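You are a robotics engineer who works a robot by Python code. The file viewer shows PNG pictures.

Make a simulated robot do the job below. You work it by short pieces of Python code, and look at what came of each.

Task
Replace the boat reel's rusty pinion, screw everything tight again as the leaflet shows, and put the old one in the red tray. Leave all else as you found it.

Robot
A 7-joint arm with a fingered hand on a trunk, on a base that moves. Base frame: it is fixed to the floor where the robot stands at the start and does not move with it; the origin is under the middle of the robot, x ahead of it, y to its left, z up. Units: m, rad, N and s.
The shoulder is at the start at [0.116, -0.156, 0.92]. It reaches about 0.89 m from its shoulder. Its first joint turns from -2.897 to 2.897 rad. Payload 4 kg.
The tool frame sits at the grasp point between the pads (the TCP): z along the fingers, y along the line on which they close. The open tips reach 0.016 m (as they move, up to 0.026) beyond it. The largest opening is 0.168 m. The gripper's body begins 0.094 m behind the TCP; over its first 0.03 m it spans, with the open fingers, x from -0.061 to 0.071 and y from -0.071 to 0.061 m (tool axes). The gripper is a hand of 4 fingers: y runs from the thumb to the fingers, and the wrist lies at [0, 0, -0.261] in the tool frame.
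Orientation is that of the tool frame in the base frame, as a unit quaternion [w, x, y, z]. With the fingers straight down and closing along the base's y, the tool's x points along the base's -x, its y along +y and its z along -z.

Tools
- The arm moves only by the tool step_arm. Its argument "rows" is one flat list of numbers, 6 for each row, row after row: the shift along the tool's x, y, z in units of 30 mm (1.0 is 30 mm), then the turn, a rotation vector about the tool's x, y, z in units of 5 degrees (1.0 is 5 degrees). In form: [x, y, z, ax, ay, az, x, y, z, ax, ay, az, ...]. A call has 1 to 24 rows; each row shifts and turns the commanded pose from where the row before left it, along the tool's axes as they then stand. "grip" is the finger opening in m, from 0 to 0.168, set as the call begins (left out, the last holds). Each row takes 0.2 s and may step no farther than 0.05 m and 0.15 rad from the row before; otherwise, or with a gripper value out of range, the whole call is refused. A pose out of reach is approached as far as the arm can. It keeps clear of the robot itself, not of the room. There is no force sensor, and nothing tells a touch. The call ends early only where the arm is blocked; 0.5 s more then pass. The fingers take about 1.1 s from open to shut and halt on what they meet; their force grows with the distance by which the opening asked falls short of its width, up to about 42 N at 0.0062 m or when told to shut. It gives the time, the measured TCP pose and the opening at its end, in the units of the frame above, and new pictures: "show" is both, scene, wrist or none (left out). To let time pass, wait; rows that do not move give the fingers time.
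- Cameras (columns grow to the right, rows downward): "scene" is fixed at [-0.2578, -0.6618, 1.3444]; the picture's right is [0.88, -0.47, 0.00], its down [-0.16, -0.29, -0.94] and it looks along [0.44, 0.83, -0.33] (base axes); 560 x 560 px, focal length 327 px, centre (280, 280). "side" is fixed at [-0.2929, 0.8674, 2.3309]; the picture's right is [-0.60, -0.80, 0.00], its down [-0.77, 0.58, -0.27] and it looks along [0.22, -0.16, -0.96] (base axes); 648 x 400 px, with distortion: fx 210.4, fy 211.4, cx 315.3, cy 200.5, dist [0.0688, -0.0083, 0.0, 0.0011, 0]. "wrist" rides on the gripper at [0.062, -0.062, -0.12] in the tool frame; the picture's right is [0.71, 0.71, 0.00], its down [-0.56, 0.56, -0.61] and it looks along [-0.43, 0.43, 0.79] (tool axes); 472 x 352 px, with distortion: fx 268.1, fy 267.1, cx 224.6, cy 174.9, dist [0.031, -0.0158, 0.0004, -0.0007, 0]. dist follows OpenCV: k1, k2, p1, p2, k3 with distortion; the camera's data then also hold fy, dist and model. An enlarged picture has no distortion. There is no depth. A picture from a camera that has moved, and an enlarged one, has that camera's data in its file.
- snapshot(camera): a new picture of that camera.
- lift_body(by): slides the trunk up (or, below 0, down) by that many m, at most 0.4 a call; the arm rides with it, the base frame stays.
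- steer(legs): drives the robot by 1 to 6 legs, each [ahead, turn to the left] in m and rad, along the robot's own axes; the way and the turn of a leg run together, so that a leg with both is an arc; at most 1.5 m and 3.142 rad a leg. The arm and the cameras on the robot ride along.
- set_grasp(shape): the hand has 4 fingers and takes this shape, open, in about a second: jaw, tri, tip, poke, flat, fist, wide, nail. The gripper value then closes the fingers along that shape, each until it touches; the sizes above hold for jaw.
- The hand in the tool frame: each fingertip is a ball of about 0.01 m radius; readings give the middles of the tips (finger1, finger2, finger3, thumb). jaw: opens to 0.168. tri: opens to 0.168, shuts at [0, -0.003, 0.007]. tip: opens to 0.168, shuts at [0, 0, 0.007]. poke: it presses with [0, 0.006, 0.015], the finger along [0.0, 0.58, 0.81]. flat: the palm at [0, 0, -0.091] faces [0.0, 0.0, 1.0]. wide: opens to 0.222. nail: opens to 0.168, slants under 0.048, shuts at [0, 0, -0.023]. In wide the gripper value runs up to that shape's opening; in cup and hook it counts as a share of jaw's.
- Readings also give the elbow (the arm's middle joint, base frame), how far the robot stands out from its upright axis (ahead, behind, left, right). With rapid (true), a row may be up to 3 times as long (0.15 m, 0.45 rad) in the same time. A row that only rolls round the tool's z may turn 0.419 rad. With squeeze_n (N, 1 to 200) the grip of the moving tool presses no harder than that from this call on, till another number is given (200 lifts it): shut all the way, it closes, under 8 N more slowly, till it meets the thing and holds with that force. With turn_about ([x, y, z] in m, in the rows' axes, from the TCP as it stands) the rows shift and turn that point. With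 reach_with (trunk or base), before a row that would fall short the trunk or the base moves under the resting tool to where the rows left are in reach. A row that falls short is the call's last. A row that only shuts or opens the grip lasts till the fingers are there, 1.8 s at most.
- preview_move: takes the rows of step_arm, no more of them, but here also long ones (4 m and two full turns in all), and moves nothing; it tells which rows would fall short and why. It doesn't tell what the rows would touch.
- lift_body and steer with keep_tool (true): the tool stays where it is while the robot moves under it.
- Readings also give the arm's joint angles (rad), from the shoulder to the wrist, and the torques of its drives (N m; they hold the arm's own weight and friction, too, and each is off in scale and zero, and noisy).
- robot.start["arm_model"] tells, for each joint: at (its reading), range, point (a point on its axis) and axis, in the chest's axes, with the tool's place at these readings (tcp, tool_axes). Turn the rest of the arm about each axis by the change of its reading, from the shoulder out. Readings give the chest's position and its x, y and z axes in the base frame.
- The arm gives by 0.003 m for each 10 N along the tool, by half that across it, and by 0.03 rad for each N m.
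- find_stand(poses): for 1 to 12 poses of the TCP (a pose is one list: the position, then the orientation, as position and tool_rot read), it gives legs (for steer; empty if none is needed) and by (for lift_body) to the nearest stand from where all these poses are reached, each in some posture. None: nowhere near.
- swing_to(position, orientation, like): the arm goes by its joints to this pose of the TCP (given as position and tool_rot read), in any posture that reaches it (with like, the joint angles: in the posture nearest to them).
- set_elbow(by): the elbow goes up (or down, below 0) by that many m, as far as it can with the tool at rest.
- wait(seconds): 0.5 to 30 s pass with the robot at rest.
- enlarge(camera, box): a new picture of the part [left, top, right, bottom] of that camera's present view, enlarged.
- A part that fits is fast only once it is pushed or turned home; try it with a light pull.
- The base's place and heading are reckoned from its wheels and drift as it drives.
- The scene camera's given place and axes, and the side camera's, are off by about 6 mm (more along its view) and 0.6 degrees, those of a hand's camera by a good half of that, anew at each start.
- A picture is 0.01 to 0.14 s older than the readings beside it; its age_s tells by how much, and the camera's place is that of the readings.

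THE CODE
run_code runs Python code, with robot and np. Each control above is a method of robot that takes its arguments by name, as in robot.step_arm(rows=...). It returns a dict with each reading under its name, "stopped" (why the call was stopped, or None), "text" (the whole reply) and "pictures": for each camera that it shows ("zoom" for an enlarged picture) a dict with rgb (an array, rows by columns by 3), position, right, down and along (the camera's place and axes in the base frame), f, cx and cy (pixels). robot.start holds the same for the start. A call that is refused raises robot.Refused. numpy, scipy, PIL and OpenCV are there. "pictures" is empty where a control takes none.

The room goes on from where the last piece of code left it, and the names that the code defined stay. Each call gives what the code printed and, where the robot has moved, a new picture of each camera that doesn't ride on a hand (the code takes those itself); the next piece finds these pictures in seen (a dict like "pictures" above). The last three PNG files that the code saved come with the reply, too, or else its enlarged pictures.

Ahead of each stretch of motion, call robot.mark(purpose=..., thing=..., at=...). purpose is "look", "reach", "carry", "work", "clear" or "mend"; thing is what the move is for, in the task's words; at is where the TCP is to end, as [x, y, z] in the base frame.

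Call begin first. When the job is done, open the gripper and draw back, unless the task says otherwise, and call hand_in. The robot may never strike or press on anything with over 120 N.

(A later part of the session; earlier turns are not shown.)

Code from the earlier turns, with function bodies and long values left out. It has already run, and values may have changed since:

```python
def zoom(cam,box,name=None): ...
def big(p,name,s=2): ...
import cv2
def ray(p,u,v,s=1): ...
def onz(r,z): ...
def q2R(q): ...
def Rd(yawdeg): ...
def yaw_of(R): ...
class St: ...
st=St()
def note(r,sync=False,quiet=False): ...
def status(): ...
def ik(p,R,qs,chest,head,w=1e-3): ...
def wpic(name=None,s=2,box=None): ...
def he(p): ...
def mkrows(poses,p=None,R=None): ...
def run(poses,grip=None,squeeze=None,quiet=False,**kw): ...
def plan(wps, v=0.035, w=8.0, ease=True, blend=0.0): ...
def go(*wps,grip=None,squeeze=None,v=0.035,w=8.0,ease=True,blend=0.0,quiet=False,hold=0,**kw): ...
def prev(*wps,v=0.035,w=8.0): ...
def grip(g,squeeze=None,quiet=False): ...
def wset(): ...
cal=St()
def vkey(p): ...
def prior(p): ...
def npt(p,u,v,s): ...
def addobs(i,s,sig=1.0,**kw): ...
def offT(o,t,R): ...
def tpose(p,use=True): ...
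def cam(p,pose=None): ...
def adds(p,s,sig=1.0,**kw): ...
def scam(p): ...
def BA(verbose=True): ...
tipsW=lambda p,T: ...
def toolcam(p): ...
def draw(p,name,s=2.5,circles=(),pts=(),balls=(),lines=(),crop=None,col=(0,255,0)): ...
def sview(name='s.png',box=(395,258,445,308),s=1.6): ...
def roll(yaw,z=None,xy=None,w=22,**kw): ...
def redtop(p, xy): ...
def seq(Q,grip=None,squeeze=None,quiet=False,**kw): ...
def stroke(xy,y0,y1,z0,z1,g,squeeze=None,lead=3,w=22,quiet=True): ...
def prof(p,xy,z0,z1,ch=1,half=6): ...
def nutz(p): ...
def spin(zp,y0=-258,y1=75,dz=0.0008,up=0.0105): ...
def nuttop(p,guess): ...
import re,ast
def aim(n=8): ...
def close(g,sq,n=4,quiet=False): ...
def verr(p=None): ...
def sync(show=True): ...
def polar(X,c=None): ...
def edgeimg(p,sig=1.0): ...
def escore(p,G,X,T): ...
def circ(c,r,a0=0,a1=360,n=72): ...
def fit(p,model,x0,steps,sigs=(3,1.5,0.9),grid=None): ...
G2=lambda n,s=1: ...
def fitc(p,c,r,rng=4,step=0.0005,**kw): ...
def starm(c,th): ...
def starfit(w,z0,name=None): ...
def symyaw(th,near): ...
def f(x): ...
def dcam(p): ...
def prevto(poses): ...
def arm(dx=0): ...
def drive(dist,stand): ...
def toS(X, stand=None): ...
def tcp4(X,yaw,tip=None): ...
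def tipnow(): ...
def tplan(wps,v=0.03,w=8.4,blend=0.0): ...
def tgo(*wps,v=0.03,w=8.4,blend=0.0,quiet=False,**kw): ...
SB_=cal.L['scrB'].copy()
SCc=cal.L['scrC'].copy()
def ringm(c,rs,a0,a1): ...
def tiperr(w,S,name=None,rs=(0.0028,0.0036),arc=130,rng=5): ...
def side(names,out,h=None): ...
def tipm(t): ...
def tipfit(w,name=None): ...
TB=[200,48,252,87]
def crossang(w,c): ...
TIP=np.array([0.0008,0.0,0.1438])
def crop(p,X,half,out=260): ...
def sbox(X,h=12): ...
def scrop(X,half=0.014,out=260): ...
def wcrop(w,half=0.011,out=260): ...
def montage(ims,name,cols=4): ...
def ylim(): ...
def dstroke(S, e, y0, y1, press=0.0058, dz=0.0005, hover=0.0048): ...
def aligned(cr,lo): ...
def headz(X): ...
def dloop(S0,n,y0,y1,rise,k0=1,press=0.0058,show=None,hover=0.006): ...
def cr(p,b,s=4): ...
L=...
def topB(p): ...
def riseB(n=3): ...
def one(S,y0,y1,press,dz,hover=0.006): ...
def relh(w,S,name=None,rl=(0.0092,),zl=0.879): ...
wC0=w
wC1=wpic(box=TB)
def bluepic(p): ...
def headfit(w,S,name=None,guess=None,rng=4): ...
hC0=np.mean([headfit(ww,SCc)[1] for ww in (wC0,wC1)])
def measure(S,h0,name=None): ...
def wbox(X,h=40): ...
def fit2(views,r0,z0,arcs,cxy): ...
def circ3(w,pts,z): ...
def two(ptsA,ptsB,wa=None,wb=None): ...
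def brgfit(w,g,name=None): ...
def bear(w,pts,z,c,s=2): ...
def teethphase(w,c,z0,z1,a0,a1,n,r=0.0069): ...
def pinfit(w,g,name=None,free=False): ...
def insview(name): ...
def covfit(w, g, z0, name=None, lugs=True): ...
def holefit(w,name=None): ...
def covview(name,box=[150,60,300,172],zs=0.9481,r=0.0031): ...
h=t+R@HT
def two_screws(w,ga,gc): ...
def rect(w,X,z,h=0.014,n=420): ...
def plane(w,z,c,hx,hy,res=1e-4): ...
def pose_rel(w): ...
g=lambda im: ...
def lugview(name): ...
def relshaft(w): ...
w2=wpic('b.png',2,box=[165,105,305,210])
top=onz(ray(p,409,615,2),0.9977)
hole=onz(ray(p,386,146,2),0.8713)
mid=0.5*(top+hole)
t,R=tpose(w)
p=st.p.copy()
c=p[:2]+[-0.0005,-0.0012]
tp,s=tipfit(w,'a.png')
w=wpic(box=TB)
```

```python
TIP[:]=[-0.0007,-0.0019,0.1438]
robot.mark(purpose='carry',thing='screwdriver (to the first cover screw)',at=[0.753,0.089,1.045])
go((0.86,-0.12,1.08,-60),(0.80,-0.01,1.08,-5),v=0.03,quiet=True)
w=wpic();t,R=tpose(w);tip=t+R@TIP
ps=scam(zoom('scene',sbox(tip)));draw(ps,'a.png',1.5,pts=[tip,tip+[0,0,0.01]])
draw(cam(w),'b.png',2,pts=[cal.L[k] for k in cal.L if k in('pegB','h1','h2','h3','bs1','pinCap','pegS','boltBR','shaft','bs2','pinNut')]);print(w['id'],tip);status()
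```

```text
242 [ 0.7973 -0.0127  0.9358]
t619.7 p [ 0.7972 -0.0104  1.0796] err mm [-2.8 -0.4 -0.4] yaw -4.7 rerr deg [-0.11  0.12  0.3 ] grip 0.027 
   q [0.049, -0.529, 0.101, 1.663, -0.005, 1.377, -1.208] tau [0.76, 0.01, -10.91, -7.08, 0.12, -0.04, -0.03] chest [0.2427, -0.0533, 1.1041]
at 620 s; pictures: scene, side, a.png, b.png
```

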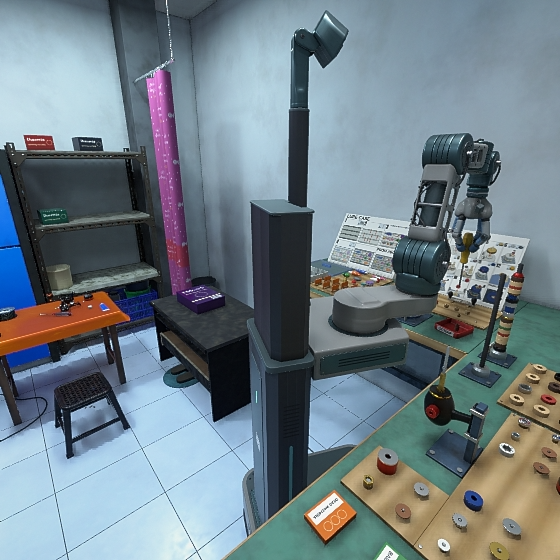

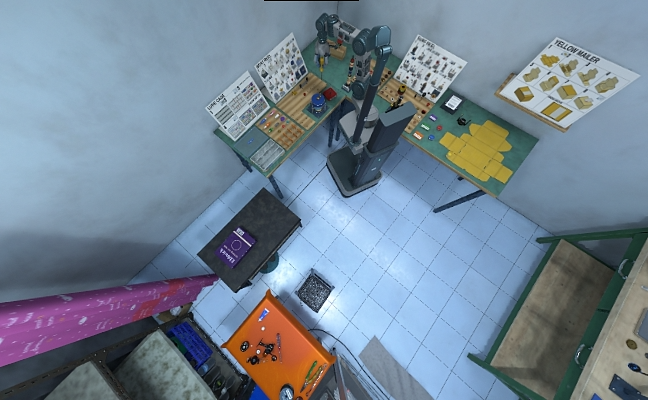

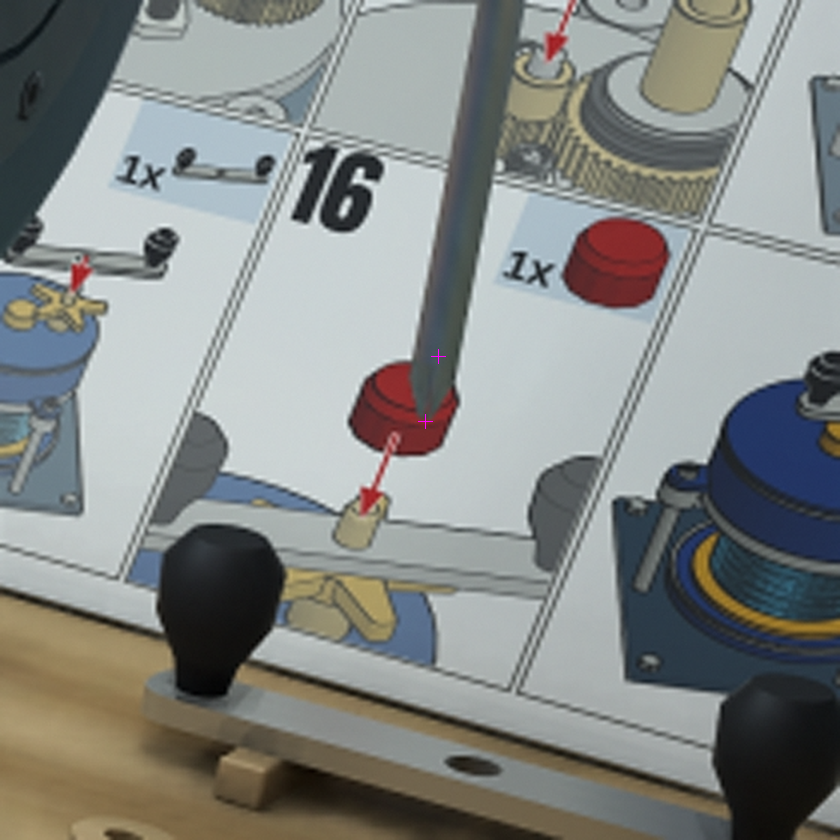

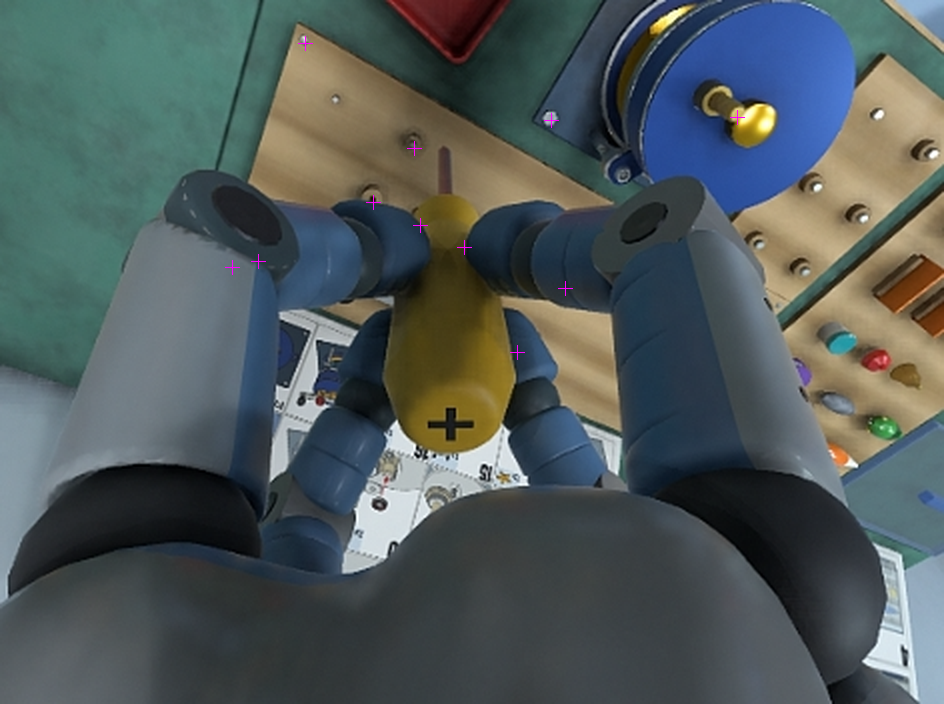

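```python
wq=wpic(box=[140,5,320,140]);big(wq,'b.png',2);print(wq['id'])
tgo((0.765,0.075,0.925,55),(SCc[0]+0.002,SCc[1],0.915,75),(SCc[0]+0.001,SCc[1],0.902,85),v=0.018,quiet=True)
status();print(ylim(),re.search(r'joints allow.*',st.r['text']).group(0))
w=wpic(box=TB);print(headfit(w,SCc+[0,0,0.003],'a.png',rng=7),w['id'])
```

```text
243
t622.6 p [0.7502 0.0883 1.0459] err mm [-0.7 -0.4  0.1] yaw 85.1 rerr deg [ 0.07 -0.25  0.06] grip 0.0271 
   q [0.073, -0.878, 0.115, 1.768, 0.003, 1.255, -2.456] tau [1.0, -0.01, -10.97, -6.9, -0.08, -0.04, 0.08] chest [0.2429, -0.0532, 1.1041]
(np.float64(-254.9931556306305), np.float64(115.02298846485513)) joints allow a turn about the tool's z of: [5.934, -0.524]
(array([ 0.0005,  0.0006, -0.0119]), np.float64(2.7610459776308796), np.float64(1.6765280124757265), np.float64(1.3282368517033347)) 244
at 623 s; pictures: scene, side, b.png, a.png
```

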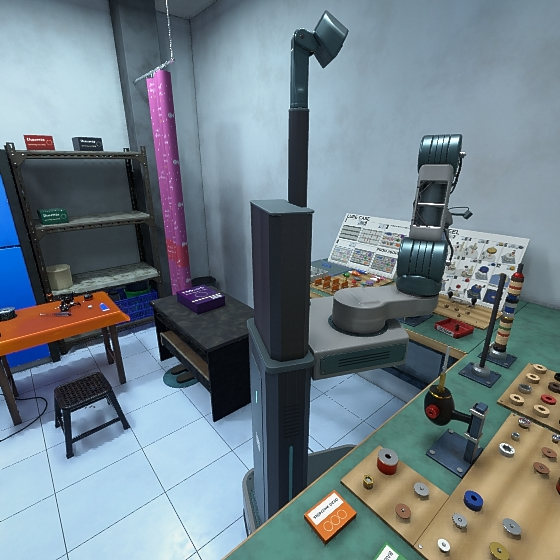

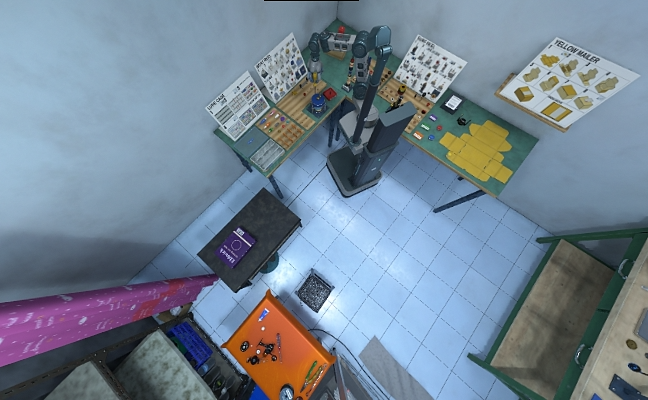

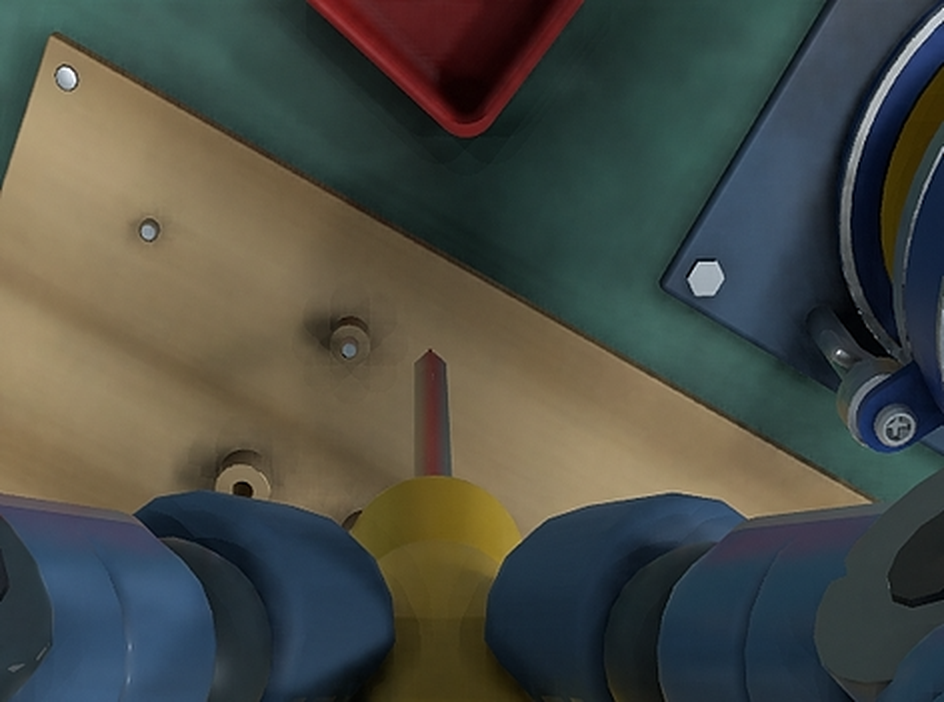

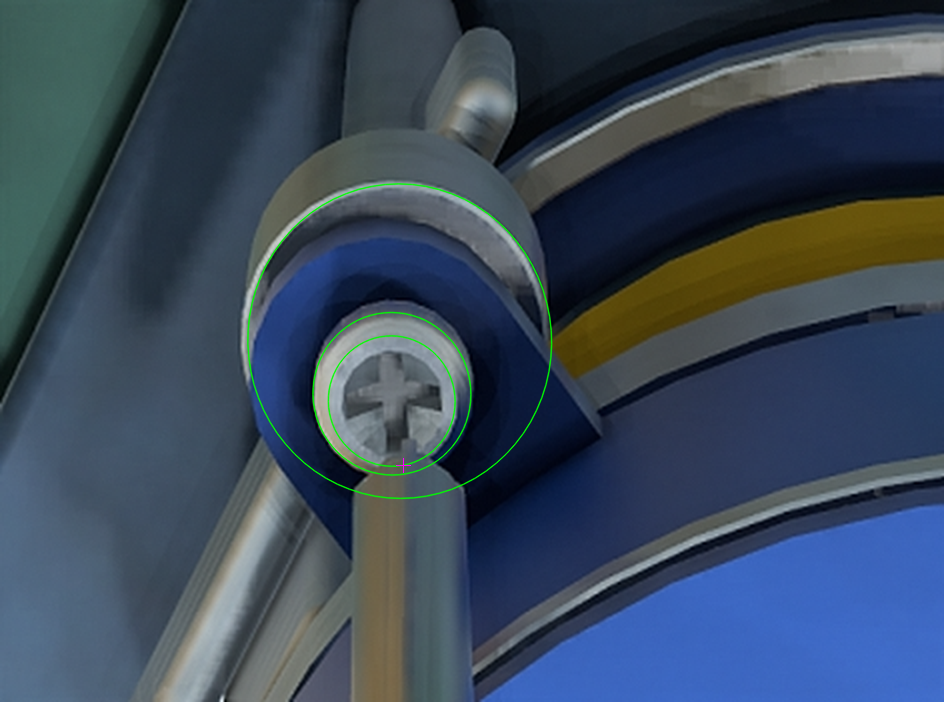

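```python
addobs(243,2,boltBR=(706,278),bs1=(66,77),pegB=(349,351),h3=(243,489));addobs(242,2,sig=1.3,shaft=(738,116))
cal.obs=[o for o in cal.obs if not(o[0]==242)]
BA([])
class HM:
    def __init__(s,w,S,h0):
        s.S=S.copy();s.h0=h0;s.ref=None;s.ref=s.raw(w,h0)
    def raw(s,w,h):
        S=s.S+[0,0,h*1e-3];p=cam(w);pb=bluepic(p);b=np.degrees(np.arctan2(*(p['position']-np.r_[S[:2],0])[[1,0]]))
        x,sc=fit(pb,lambda y:ringm([y[0],y[1],S[2]-0.0013],(0.0045,),b-100,b+100),S[:2],[0.0004,0.0004],grid=G2(7),sigs=(2.5,1.5,1))
        im=plane(w,0.881,x,0.013,0.013,5e-5).astype(np.float32).mean(2);im=cv2.GaussianBlur(np.log(im+20),(0,0),2)
        n=im.shape[0];g=(np.arange(n)-n/2)*5e-5;GX,GY=np.meshgrid(g,g);ex=np.array([-np.cos(np.radians(12)),-np.sin(np.radians(12))]);ey=np.array([-np.sin(np.radians(12)),np.cos(np.radians(12))])
        d=np.array([np.cos(np.radians(b)),np.sin(np.radians(b))]);al=GX*(ex@d)+GY*(ey@d);rr=np.hypot(GX,GY)
        m=((rr>0.0065)&(rr<0.0108)&(al>0.35*rr)).astype(np.uint8);sh=np.zeros(2);cc=1
        if s.ref is not None:
            W=np.eye(2,3,dtype=np.float32);cc,W=cv2.findTransformECC(s.ref['im'],im,W,cv2.MOTION_TRANSLATION,(3,100,1e-5),m,1);sh=(W[0,2]*ex+W[1,2]*ey)*5e-5
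        k=np.linalg.norm(p['position'][:2]-S[:2])/(p['position'][2]-S[2])
        t,R=tpose(w)
        return dict(im=im,h=h+(sh@d)/k*1e3,e=np.r_[x,S[2]]-(t+R@TIP),sc=sc,cc=cc,x=x)
    def __call__(s,w,h):
        r=s.raw(w,h);r=s.raw(w,float(np.clip(r['h'],-0.5,4)));print('h %.2f'%r['h'],'e',np.round(r['e']*1e3,1),'scores %.2f %.3f'%(r['sc'],r['cc']));return r
robot.mark(purpose='work',thing='first cover screw (screw tight)',at=[0.753,0.089,1.025])
S=SCc+[0,0,0.003];w=wpic(box=TB);e=headfit(w,S,rng=7)[0];t=tipnow()
tgo((t[0]+e[0]*0.9,t[1]+e[1]*0.9,S[2]+0.005,90),v=0.005,quiet=True)
w=wpic(box=TB);hmC=HM(w,SCc,3.0);r=hmC(w,3.0);w_a=w
wp=dstroke(S,r['e'],90,-228,press=0.0078,dz=-0.0006,hover=0.005);status()
roll(90,w=23.5,quiet=True);sync(False);status();print(ylim())
w=wpic(box=TB);r=hmC(w,2.5)
montage([cr(i,(110,110,300,300),2) for i in (w_a,wp,w)],'a.png',cols=3)
```

```text
rms 0.48 he t [ 0.0607 -0.061  -0.1277] sd [0.33 0.34 0.94] rot deg [-0.14  0.2  -0.09] scene [ 0.0094  0.0046  0.003  -0.0072 -0.0034  0.0016] off {1: array([0., 0., 0.]), 2: array([-0.0038, -0.0004,  0.0032]), 3: array([ 0.0007, -0.0004, -0.0028]), 4: array([0., 0., 0.]), 5: array([ 0.0008,  0.0003, -0.0037]), 6: array([0., 0., 0.]), 7: array([ 0.0017,  0.0017, -0.0035])}
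h 3.00 e [ 0.5  0.5 -5.2] scores 1.74 1.000
  stroke 90..-228 err [-0.5 -0.   5.2] tau [-5.01, -3.41] 0.0
t629.5 p [0.7501 0.0863 1.039 ] err mm [-0.9 -1.5  0.6] yaw 132.2 rerr deg [-0.21  0.09  0.2 ] grip 0.027 
   q [-0.602, 0.112, -0.026, 1.957, 0.009, 1.213, 2.688] tau [0.6, -0.13, -8.66, -7.01, 0.11, -0.05, 0.02] chest [0.2436, -0.0528, 1.1046]
t633.3 p [0.75   0.0861 1.0388] err mm [ 0.  -0.7 -0.3] yaw 90.0 rerr deg [-0.16  0.16  0.  ] grip 0.027 
   q [0.084, -0.887, 0.131, 1.777, 0.007, 1.237, -2.545] tau [-0.17, -0.03, -10.64, -6.9, -0.06, -0.1, 0.08] chest [0.2437, -0.0528, 1.1046]
(np.float64(-249.9931556306305), np.float64(120.02298846485513))
h 2.57 e [ 0.9  3.5 -5.1] scores 1.71 0.977
at 633 s; pictures: scene, side, a.png
```

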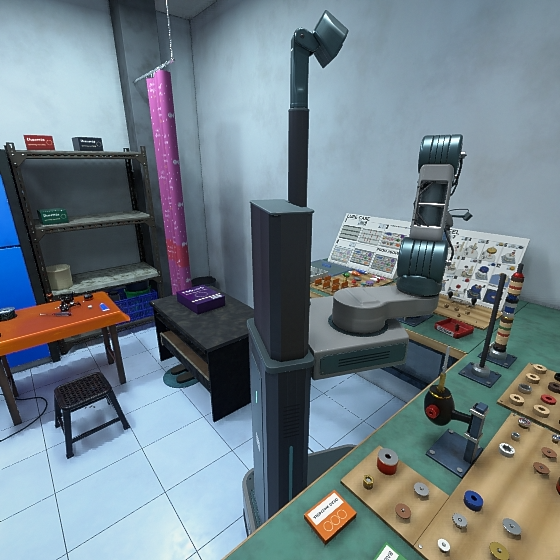

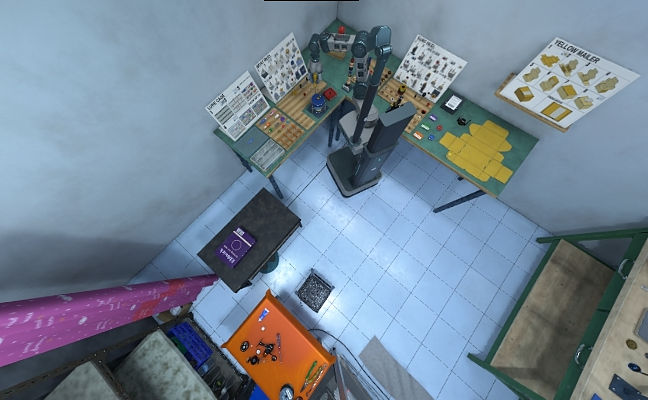

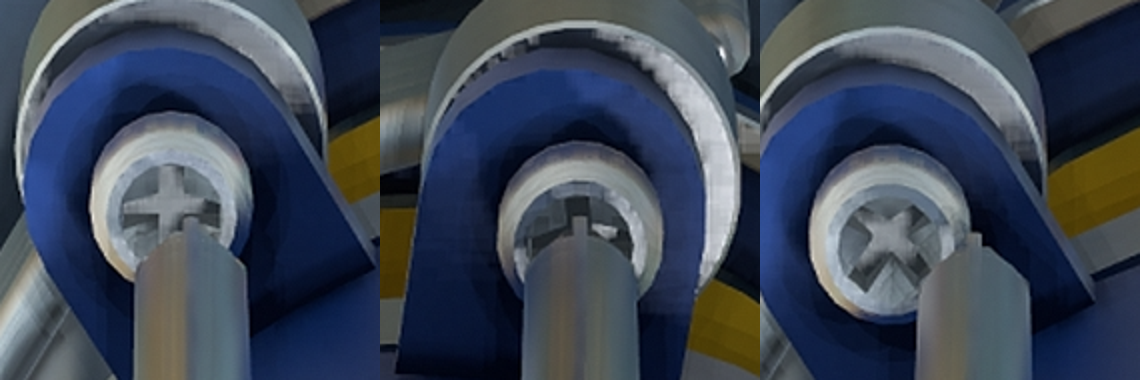

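```python
TIP[:]=[0.0004,-0.0004,0.1438]
def tighten(hm,h,n,y0,y1,press=0.0075,stop=0.35,last_roll=True):
    L=[]
    for k in range(n):
        w=wpic(box=TB);r=hm(w,h);h=float(np.clip(r['h'],0,3.3));assert r['sc']>1.3 and np.hypot(*r['e'][:2])<0.0035
        L.append(w)
        if h<stop: break
        wp=dstroke(hm.S+[0,0,h*1e-3],r['e'],y0,y1,press=press,dz=-min(0.0006,h*1e-3),hover=0.0045);L.append(wp);h-=0.55
        print('   q',st.r['joint angles'][0],st.r['joint angles'][6])
        roll(y0,w=23.5,quiet=True);sync(False)
    return h,L
h,L=tighten(hmC,2.57,3,90,-228)
w=wpic(box=TB);r=hmC(w,h);h=r['h']
montage([cr(i,(120,120,300,300),2) for i in L+[w]],'a.png',cols=4)
```

```text
h 2.56 e [ 2.4  4.5 -5.1] scores 1.72 0.978
Traceback (most recent call last):
  File "code176", line 12, in <module>
    h,L=tighten(hmC,2.57,3,90,-228)
        ~~~~~~~^^^^^^^^^^^^^^^^^^^^
  File "code176", line 5, in tighten
    w=wpic(box=TB);r=hm(w,h);h=float(np.clip(r['h'],0,3.3));assert r['sc']>1.3 and np.hypot(*r['e'][:2])<0.0035
                                                                   ^^^^^^^^^^^^^^^^^^^^^^^^^^^^^^^^^^^^^^^^^^^^
AssertionError
at 633 s; pictures: 1107_zoom.png
```

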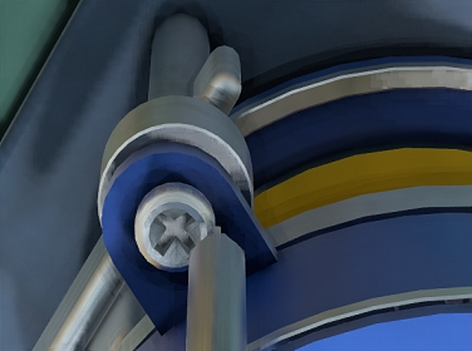

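```python
r=hmC(wpic(box=TB),2.56);print(r['x'],hmC.ref['x'],SCc,tipnow(),st.p)
def tighten(hm,h,n,y0,y1,press=0.0075,stop=0.35):
    L=[]
    for k in range(n):
        w=wpic(box=TB);r=hm(w,h);h=float(np.clip(r['h'],0,3.3));assert r['sc']>1.3 and np.hypot(*r['e'][:2])<0.0055
        L.append(w);hm.xs=getattr(hm,'xs',[hm.ref['x']])+[r['x']]
        if h<stop: break
        S=np.r_[np.mean(hm.xs,0),hm.S[2]+h*1e-3]
        wp=dstroke(S,r['e']*1.1,y0,y1,press=press,dz=-min(0.0006,h*1e-3),hover=0.0045);L.append(wp);h-=0.55
        print('   q',st.r['joint angles'][0],st.r['joint angles'][6])
        roll(y0,w=23.5,quiet=True);sync(False)
    return h,L
h,L=tighten(hmC,2.57,3,85,-228)
w=wpic(box=TB);r=hmC(w,h);h=r['h']
montage([cr(i,(120,120,300,300),2) for i in L+[w]],'a.png',cols=4)
```

```text
h 2.58 e [ 2.4  4.5 -5.1] scores 1.71 0.978
[0.7545 0.0911] [0.7532 0.0902] [0.7528 0.0893 0.8872] [0.7522 0.0879 0.8952] [0.75   0.0868 1.0391]
h 2.58 e [ 2.4  4.5 -5.1] scores 1.72 0.978
  stroke 85..-228 err [0.8 2.7 5.3] tau [-5.17, -3.43] 0.01
   q -0.607 2.693
h 1.91 e [-0.1  0.6 -5.6] scores 1.70 0.980
  stroke 85..-228 err [0.1 0.5 5.4] tau [-5.72, -3.77] 0.06
   q -0.583 2.702
h 1.27 e [ 0.4  1.5 -3.8] scores 1.74 0.978
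  stroke 85..-228 err [0.3 0.9 5.5] tau [-6.53, -4.45] 0.01
   q -0.578 2.709
h 0.62 e [-0.1  0.4 -5. ] scores 1.74 0.969
at 661 s; pictures: scene, side, a.png
```

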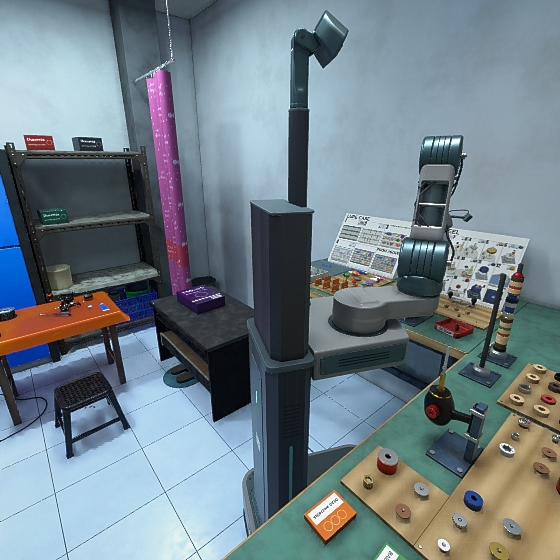

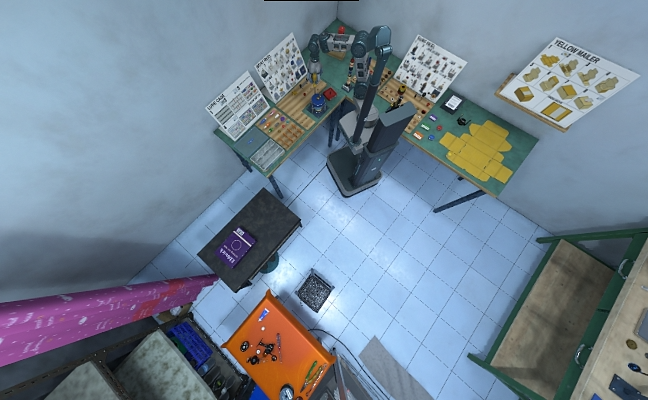

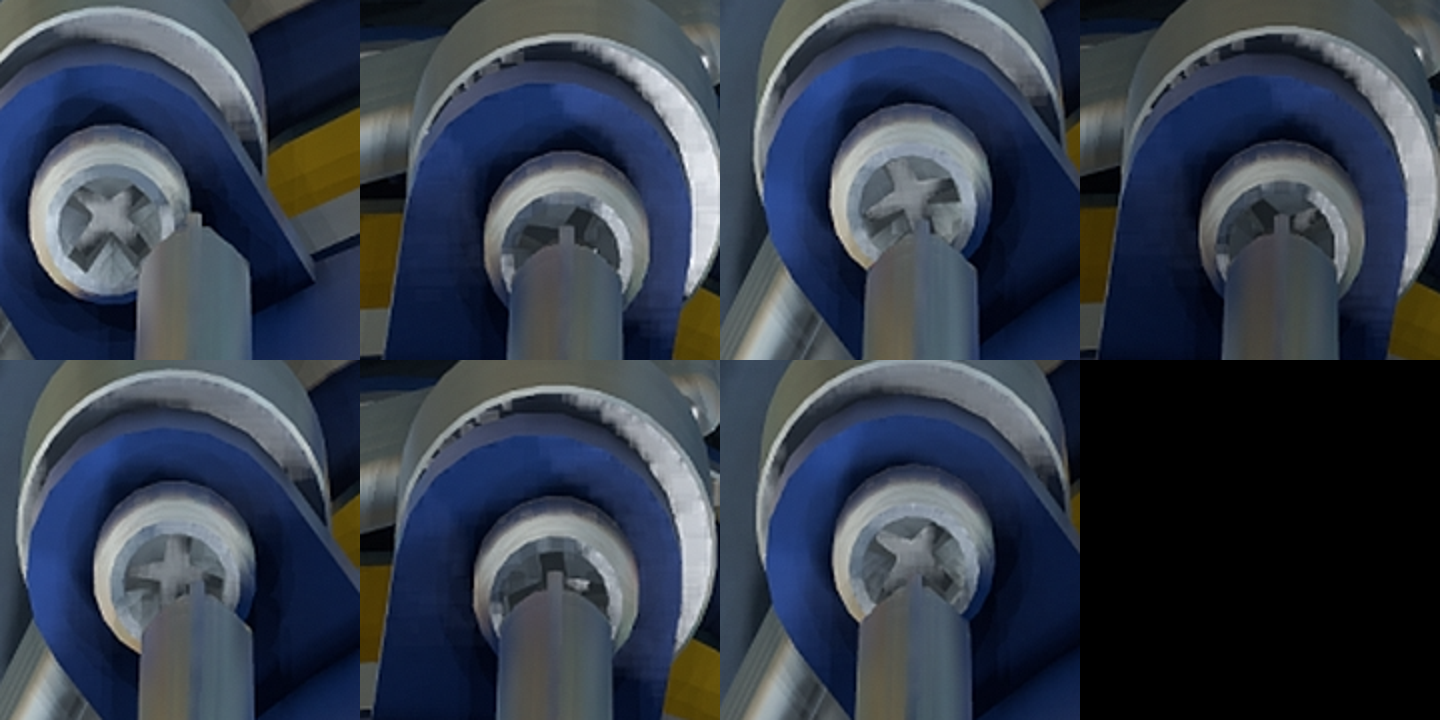

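```python
S=np.r_[np.mean(hmC.xs,0),SCc[2]+h*1e-3];w_a=w
wp=dstroke(S,r['e']*1.1,85,-228,press=0.008,dz=-0.0006,hover=None);status()
print([np.round(robot.snapshot(camera='wrist').get('joint torques',[np.nan]*7)[6],2) for _ in range(5)])
montage([cr(i,(120,120,300,300),3) for i in (w_a,wp)],'a.png',cols=2)
```

```text
stroke 85..-228 err [0.5 1.5 5.5] tau [-5.03, -3.76] -0.01
t665.7 p [0.7527 0.0908 1.0285] err mm [0.5 1.5 5.5] yaw 131.9 rerr deg [-0.3  -0.12 -0.05] grip 0.0271 
   q [-0.552, 0.026, -0.005, 1.976, 0.01, 1.173, 2.724] tau [0.72, -0.06, -5.03, -3.76, 0.12, -0.07, -0.01] chest [0.2411, -0.0527, 1.1043]
[np.float64(nan), np.float64(nan), np.float64(nan), np.float64(nan), np.float64(nan)]
at 666 s; pictures: scene, side, a.png
```

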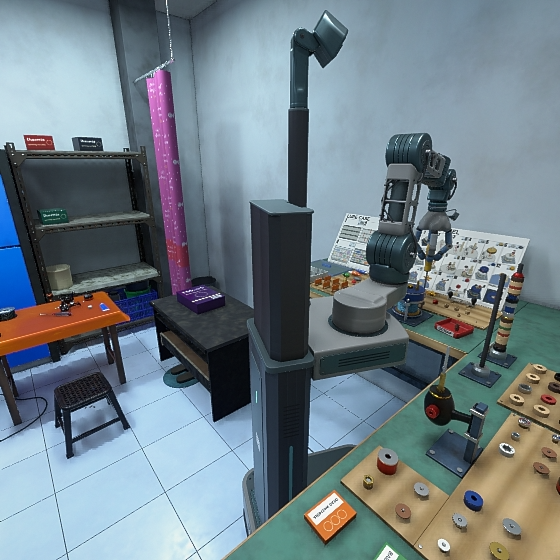

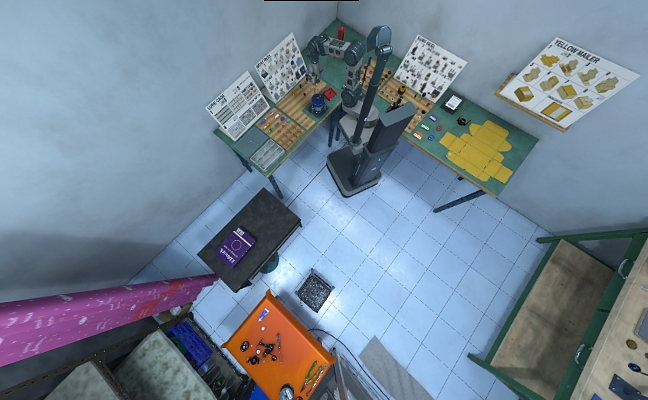

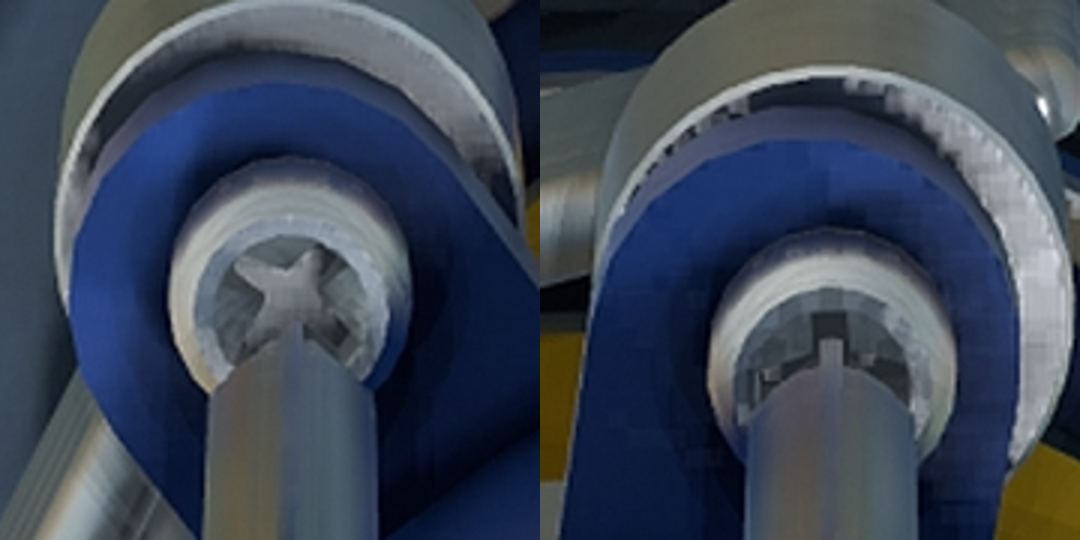

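```python
def lift(d=0.0125):
    c=np.r_[st.p,st.yaw];seq([c+[0,0,d*a,0] for a in (0.3,0.65,1)],quiet=True)
def cont(y1,dz=0.0):
    c=np.r_[st.p,st.yaw];m=max(2,int(np.ceil(abs(y1-st.yaw)/15)));seq([c+[0,0,dz*(i+1)/m,(y1-c[3])*(i+1)/m] for i in range(m)],quiet=True)
    print('  yaw %.0f'%y1,'err',np.round((np.array(st.r['position'])-st.p)*1e3,1),'tau7',st.r['joint torques'][6],'yawerr %.2f'%(((yaw_of(q2R(st.r['tool_rot']))-y1)+180)%360-180));return wpic(box=TB)
lift();roll(-5,w=23.5,quiet=True);sync(False)
w=wpic(box=TB);S=np.r_[np.mean(hmC.xs,0),SCc[2]];e=np.r_[S[:2]-tipnow()[:2],0];print(e)
L=[w,dstroke(S,e,-5,-65,press=0.0085,dz=0,hover=None)]
L+=[cont(y) for y in (-125,-185)]
montage([cr(i,(120,120,300,300),2) for i in L],'a.png',cols=4)
```

```text
[0.0006 0.     0.    ]
  stroke -5..-65 err [ 0.9 -0.7  6.2] tau [-4.16, -2.86] 0.09
  yaw -125 err [ 0.7 -0.3  6.1] tau7 0.06 yawerr 0.03
  yaw -185 err [ 0.8 -0.4  6.1] tau7 0.01 yawerr 0.41
at 675 s; pictures: scene, side, a.png
```

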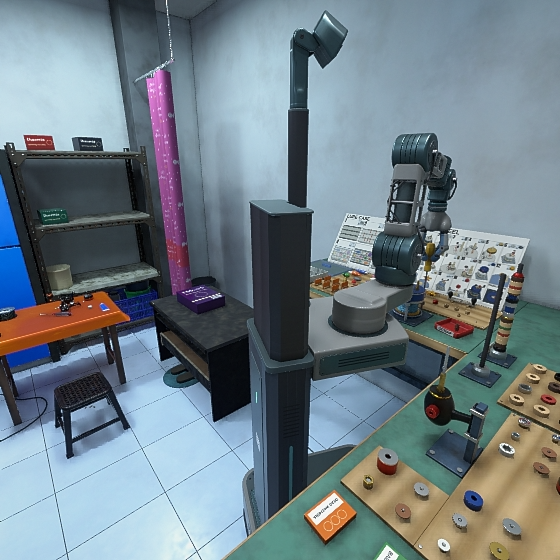

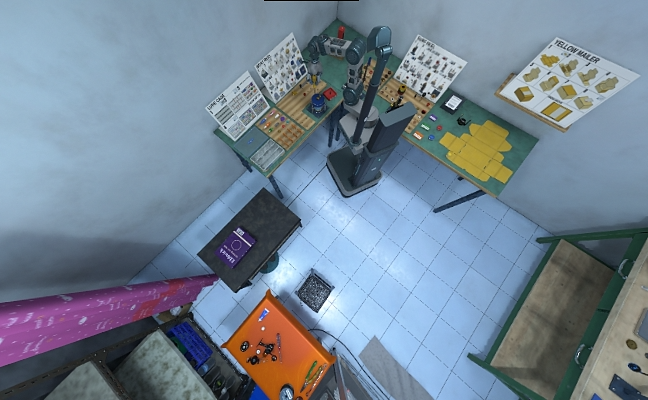

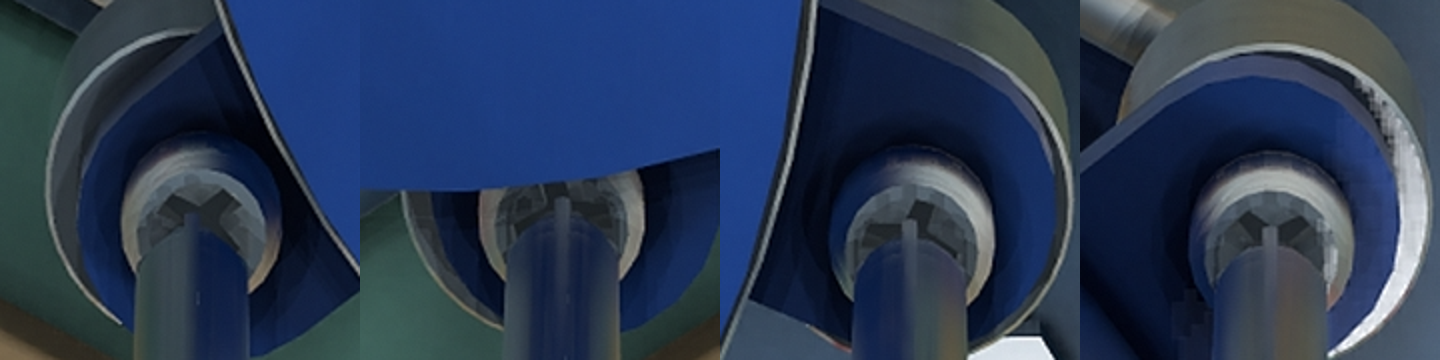

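```python
c=np.r_[st.p,st.yaw];seq([c+[0,0,-0.0015,0],c+[0,0,-0.003,-4]],quiet=True)
wp2=cont(-228);status()
lift(0.0155);w=wpic(box=TB)
montage([cr(i,(120,120,300,300),3) for i in (wp,wp2,w)],'a.png',cols=3)
print(headfit(w,SCc,'b.png'),hC0)
```

```text
yaw -228 err [1.1 1.9 8.6] tau7 -0.02 yawerr 0.35
t676.5 p [0.7533 0.0912 1.0281] err mm [1.1 1.9 8.6] yaw 132.4 rerr deg [ 0.01 -0.26  0.35] grip 0.0281 
   q [-0.536, 0.003, -0.003, 1.972, 0.002, 1.171, 2.731] tau [0.19, -0.66, -2.86, -1.82, 0.05, -0.24, -0.02] chest [0.2416, -0.0536, 1.1042]
(array([-0.    ,  0.0005, -0.0034]), np.float64(-1.2597895103633767), np.float64(1.890227905314239), np.float64(1.375829806642917)) -2.6566838941906044
at 678 s; pictures: scene, side, a.png, b.png
```

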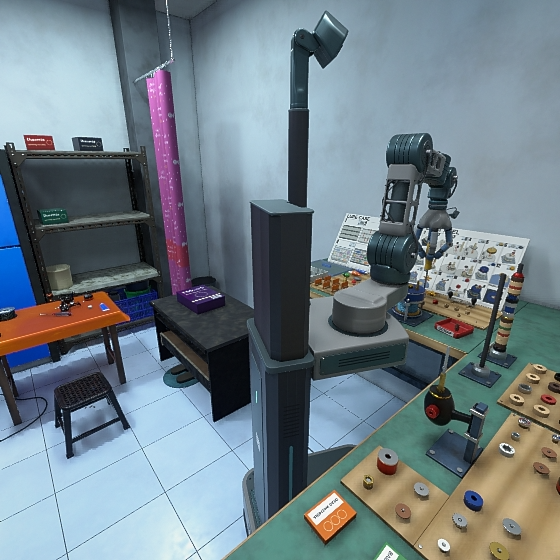

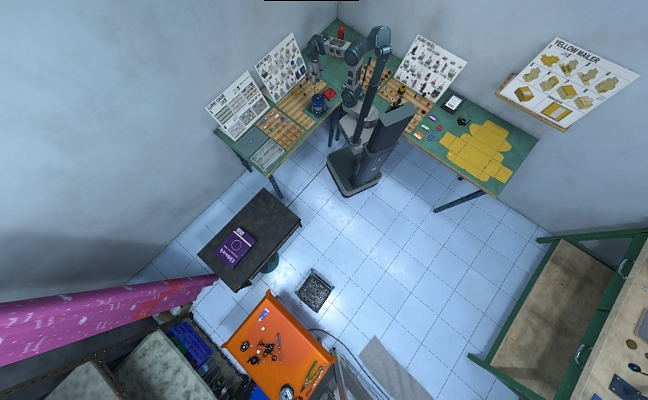

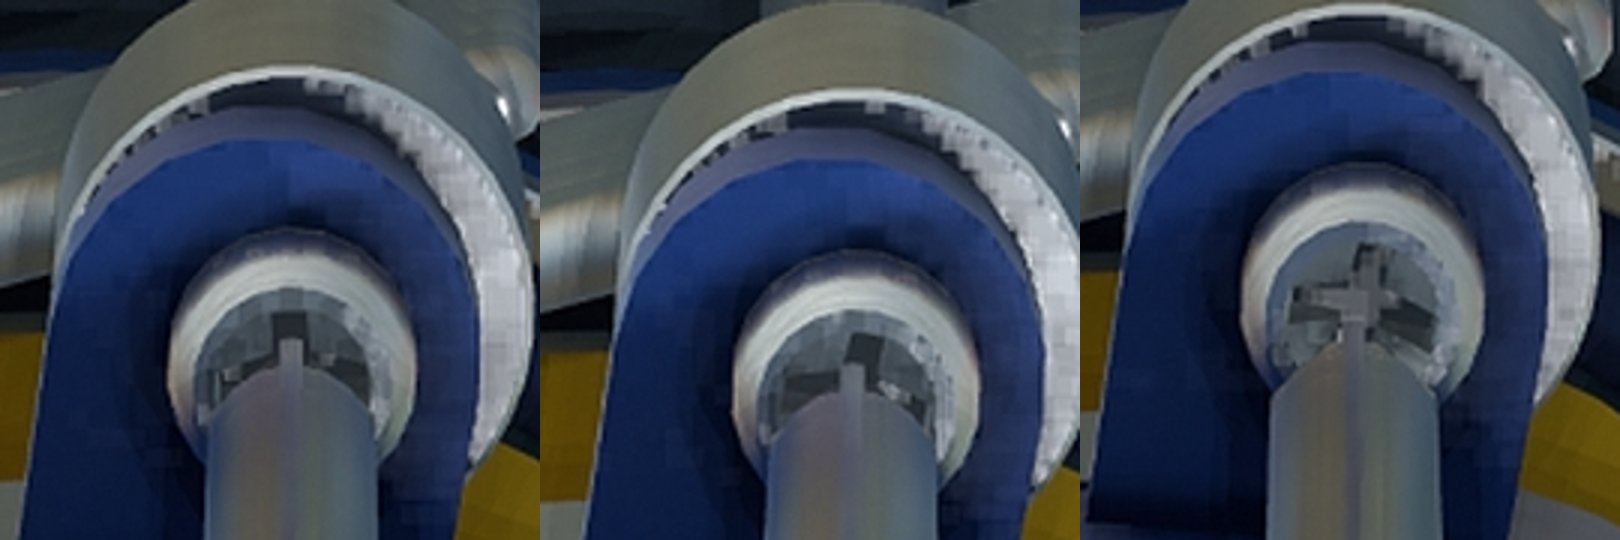

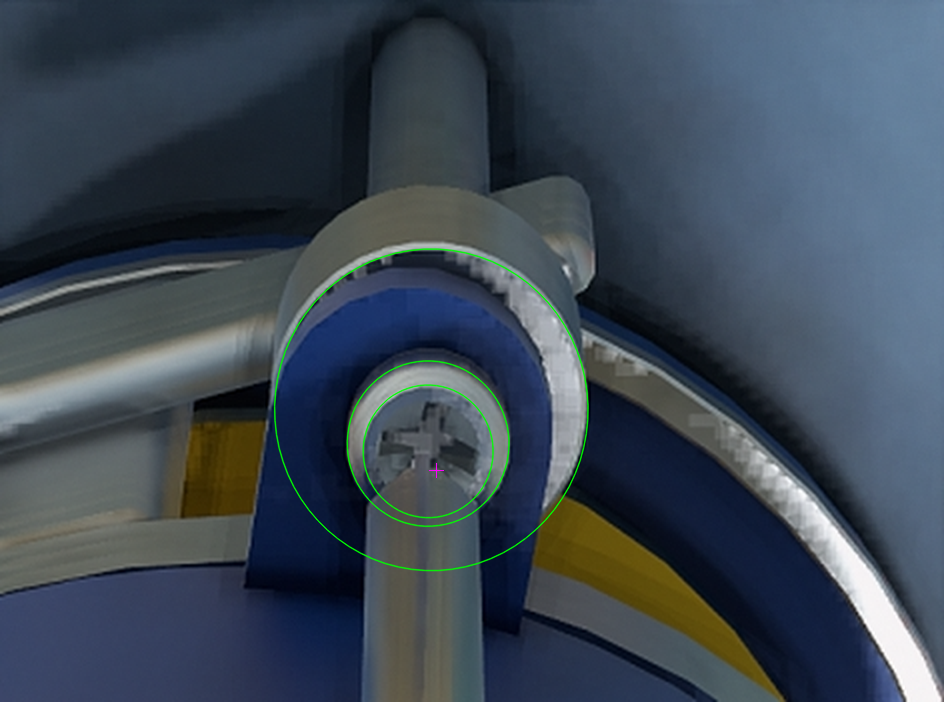

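```python
robot.mark(purpose='reach',thing='second cover screw',at=[0.680,0.164,1.045])
sync(False);t=tipnow()
tgo((t[0]+0.001,t[1],0.915,-212),(t[0]-0.003,t[1]+0.008,0.926,-200),(SB_[0]+0.008,SB_[1]-0.002,0.926,-150),(SB_[0],SB_[1]+0.001,0.916,-140),(SB_[0],SB_[1]+0.0005,0.898,-130),v=0.014,quiet=True)
status();print(ylim())
w=wpic(box=TB)
old=[q for q in st.W if q['stand']==3 and q['box']==TB and abs(q['cp'][1]-0.164)<0.005 and abs(((yaw_of(q['cR'])+130)+180)%360-180)<2];print([q['id'] for q in old])
wBo=old[0]
print(headfit(wBo,SB_+[0,0,0.003]),headfit(w,SB_+[0,0,0.003],rng=7))
montage([rect(q,SB_,0.879) for q in (wBo,w)],'a.png',cols=2);big(w,'b.png',2)
```

```text
t680.8 p [0.6783 0.1624 1.0425] err mm [0.3 0.1 0.7] yaw -129.9 rerr deg [0.26 0.25 0.05] grip 0.0277 
   q [-0.476, -0.414, -0.124, 2.046, -0.014, 1.222, 1.398] tau [0.67, 0.49, -7.93, -6.82, -0.11, -0.12, 0.06] chest [0.2425, -0.0522, 1.1037]
(np.float64(-229.98113525032866), np.float64(130.0082474303676))
[122]
(array([ 0.0004, -0.0004, -0.004 ]), np.float64(2.262104464882542), np.float64(1.7042731641265825), np.float64(1.303996992226236)) (array([ 0.002 , -0.0002, -0.0088]), np.float64(2.2703888023403063), np.float64(1.6644733989655693), np.float64(1.3532233096709245))
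at 681 s; pictures: scene, side, a.png, b.png
```

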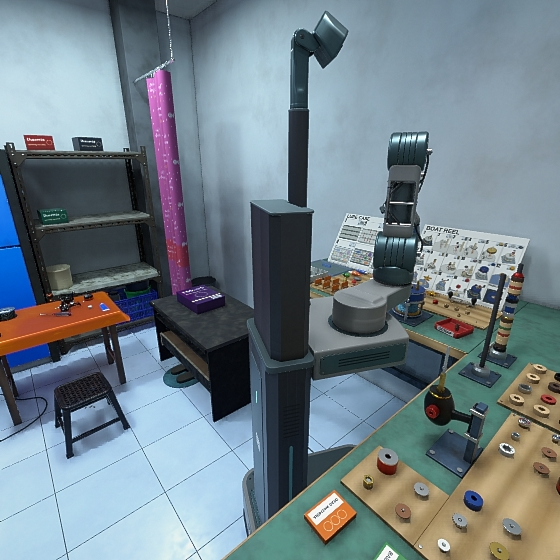

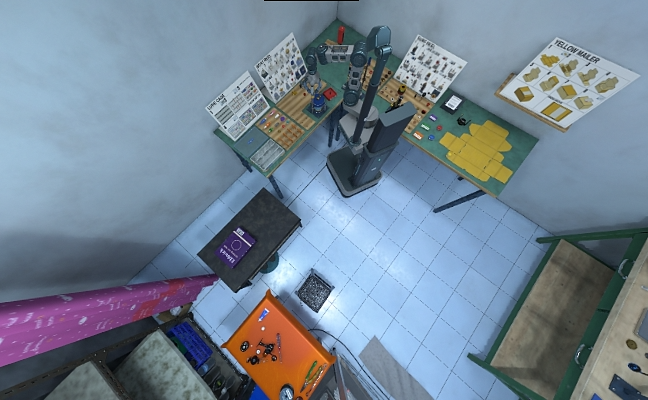

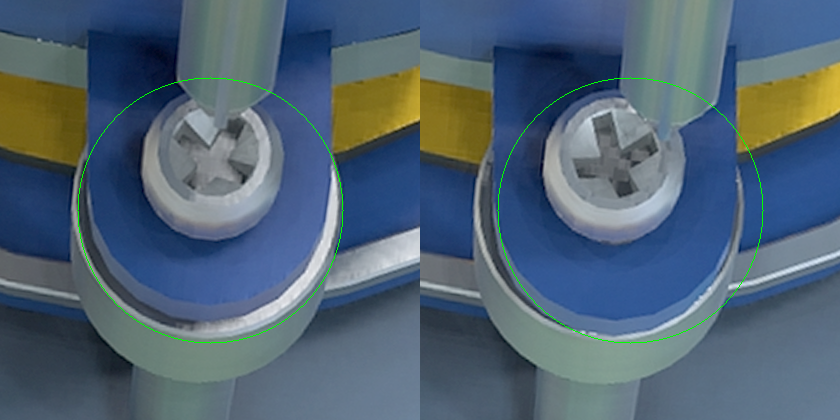

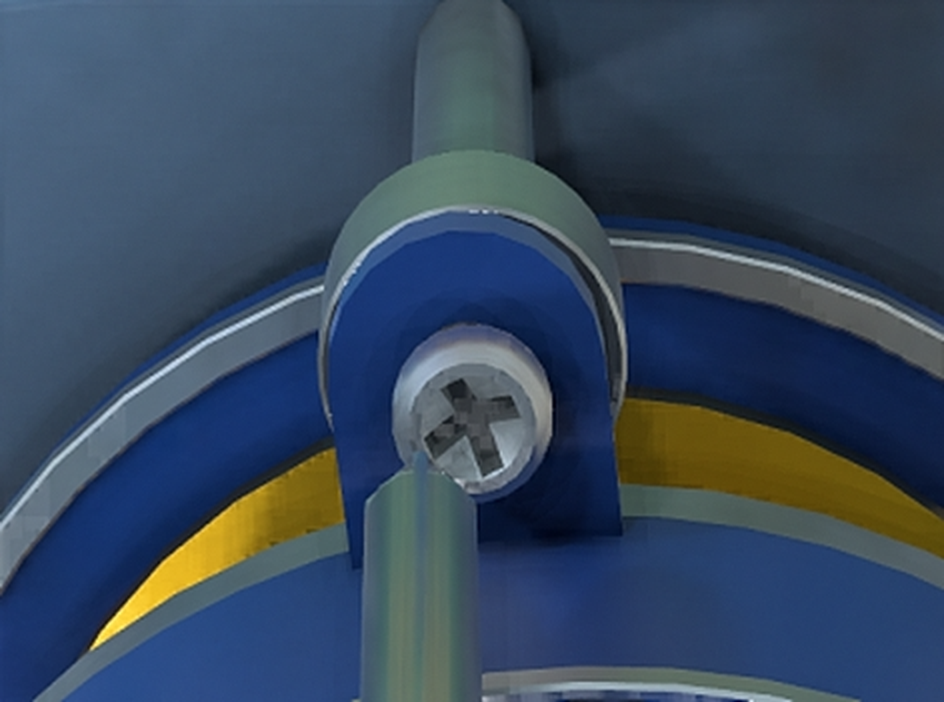

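```python
wBn=w
wCn=[q for q in st.W if q['stand']==7 and q['box']==TB and abs(q['cp'][0]-0.752)<0.004][-1];wCb=st.W[244]
def lugoff(w,S,out,name=None):
    p=cam(w);pb=bluepic(p);b=np.degrees(np.arctan2(*(p['position']-np.r_[S[:2],0])[[1,0]]))
    hd,_=fit(pb,lambda y:ringm([y[0],y[1],S[2]-0.0013],(0.0045,),b-100,b+100),S[:2],[4e-4,4e-4],grid=G2(7),sigs=(2.5,1.5,1))
    lg,s=fit(pb,lambda y:ringm([y[0],y[1],0.8835],(0.008,),out-88,out+88),hd,[3e-4,3e-4],grid=G2(7),sigs=(2,1.2,0.8))
    if name: draw(p,name,2,circles=[(np.r_[lg,0.8835],0.008),(np.r_[hd,S[2]-0.0013],0.0045)])
    return np.round((lg-hd)*1e3,2),round(s,2)
print('C orig',lugoff(wC0,SCc,-14),lugoff(wC1,SCc,-14,'a.png'));print('C before tightening',lugoff(wCb,SCc+[0,0,0.003],-14));print('C now',lugoff(wCn,SCc,-14,'b.png'))
print('B orig',lugoff(wBo,SB_+[0,0,0.003],102),'B now',lugoff(wBn,SB_+[0,0,0.003],102,'c.png'))
```

```text
C orig (array([ 0.96, -0.55]), np.float64(1.66)) (array([ 0.95, -0.54]), np.float64(1.78))
C before tightening (array([-0.29,  0.89]), np.float64(1.56))
C now (array([-0.25,  0.98]), np.float64(1.59))
B orig (array([-0.05,  1.07]), np.float64(1.64)) B now (array([-0.47,  1.87]), np.float64(1.68))
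at 681 s; pictures: a.png, b.png, c.png
```

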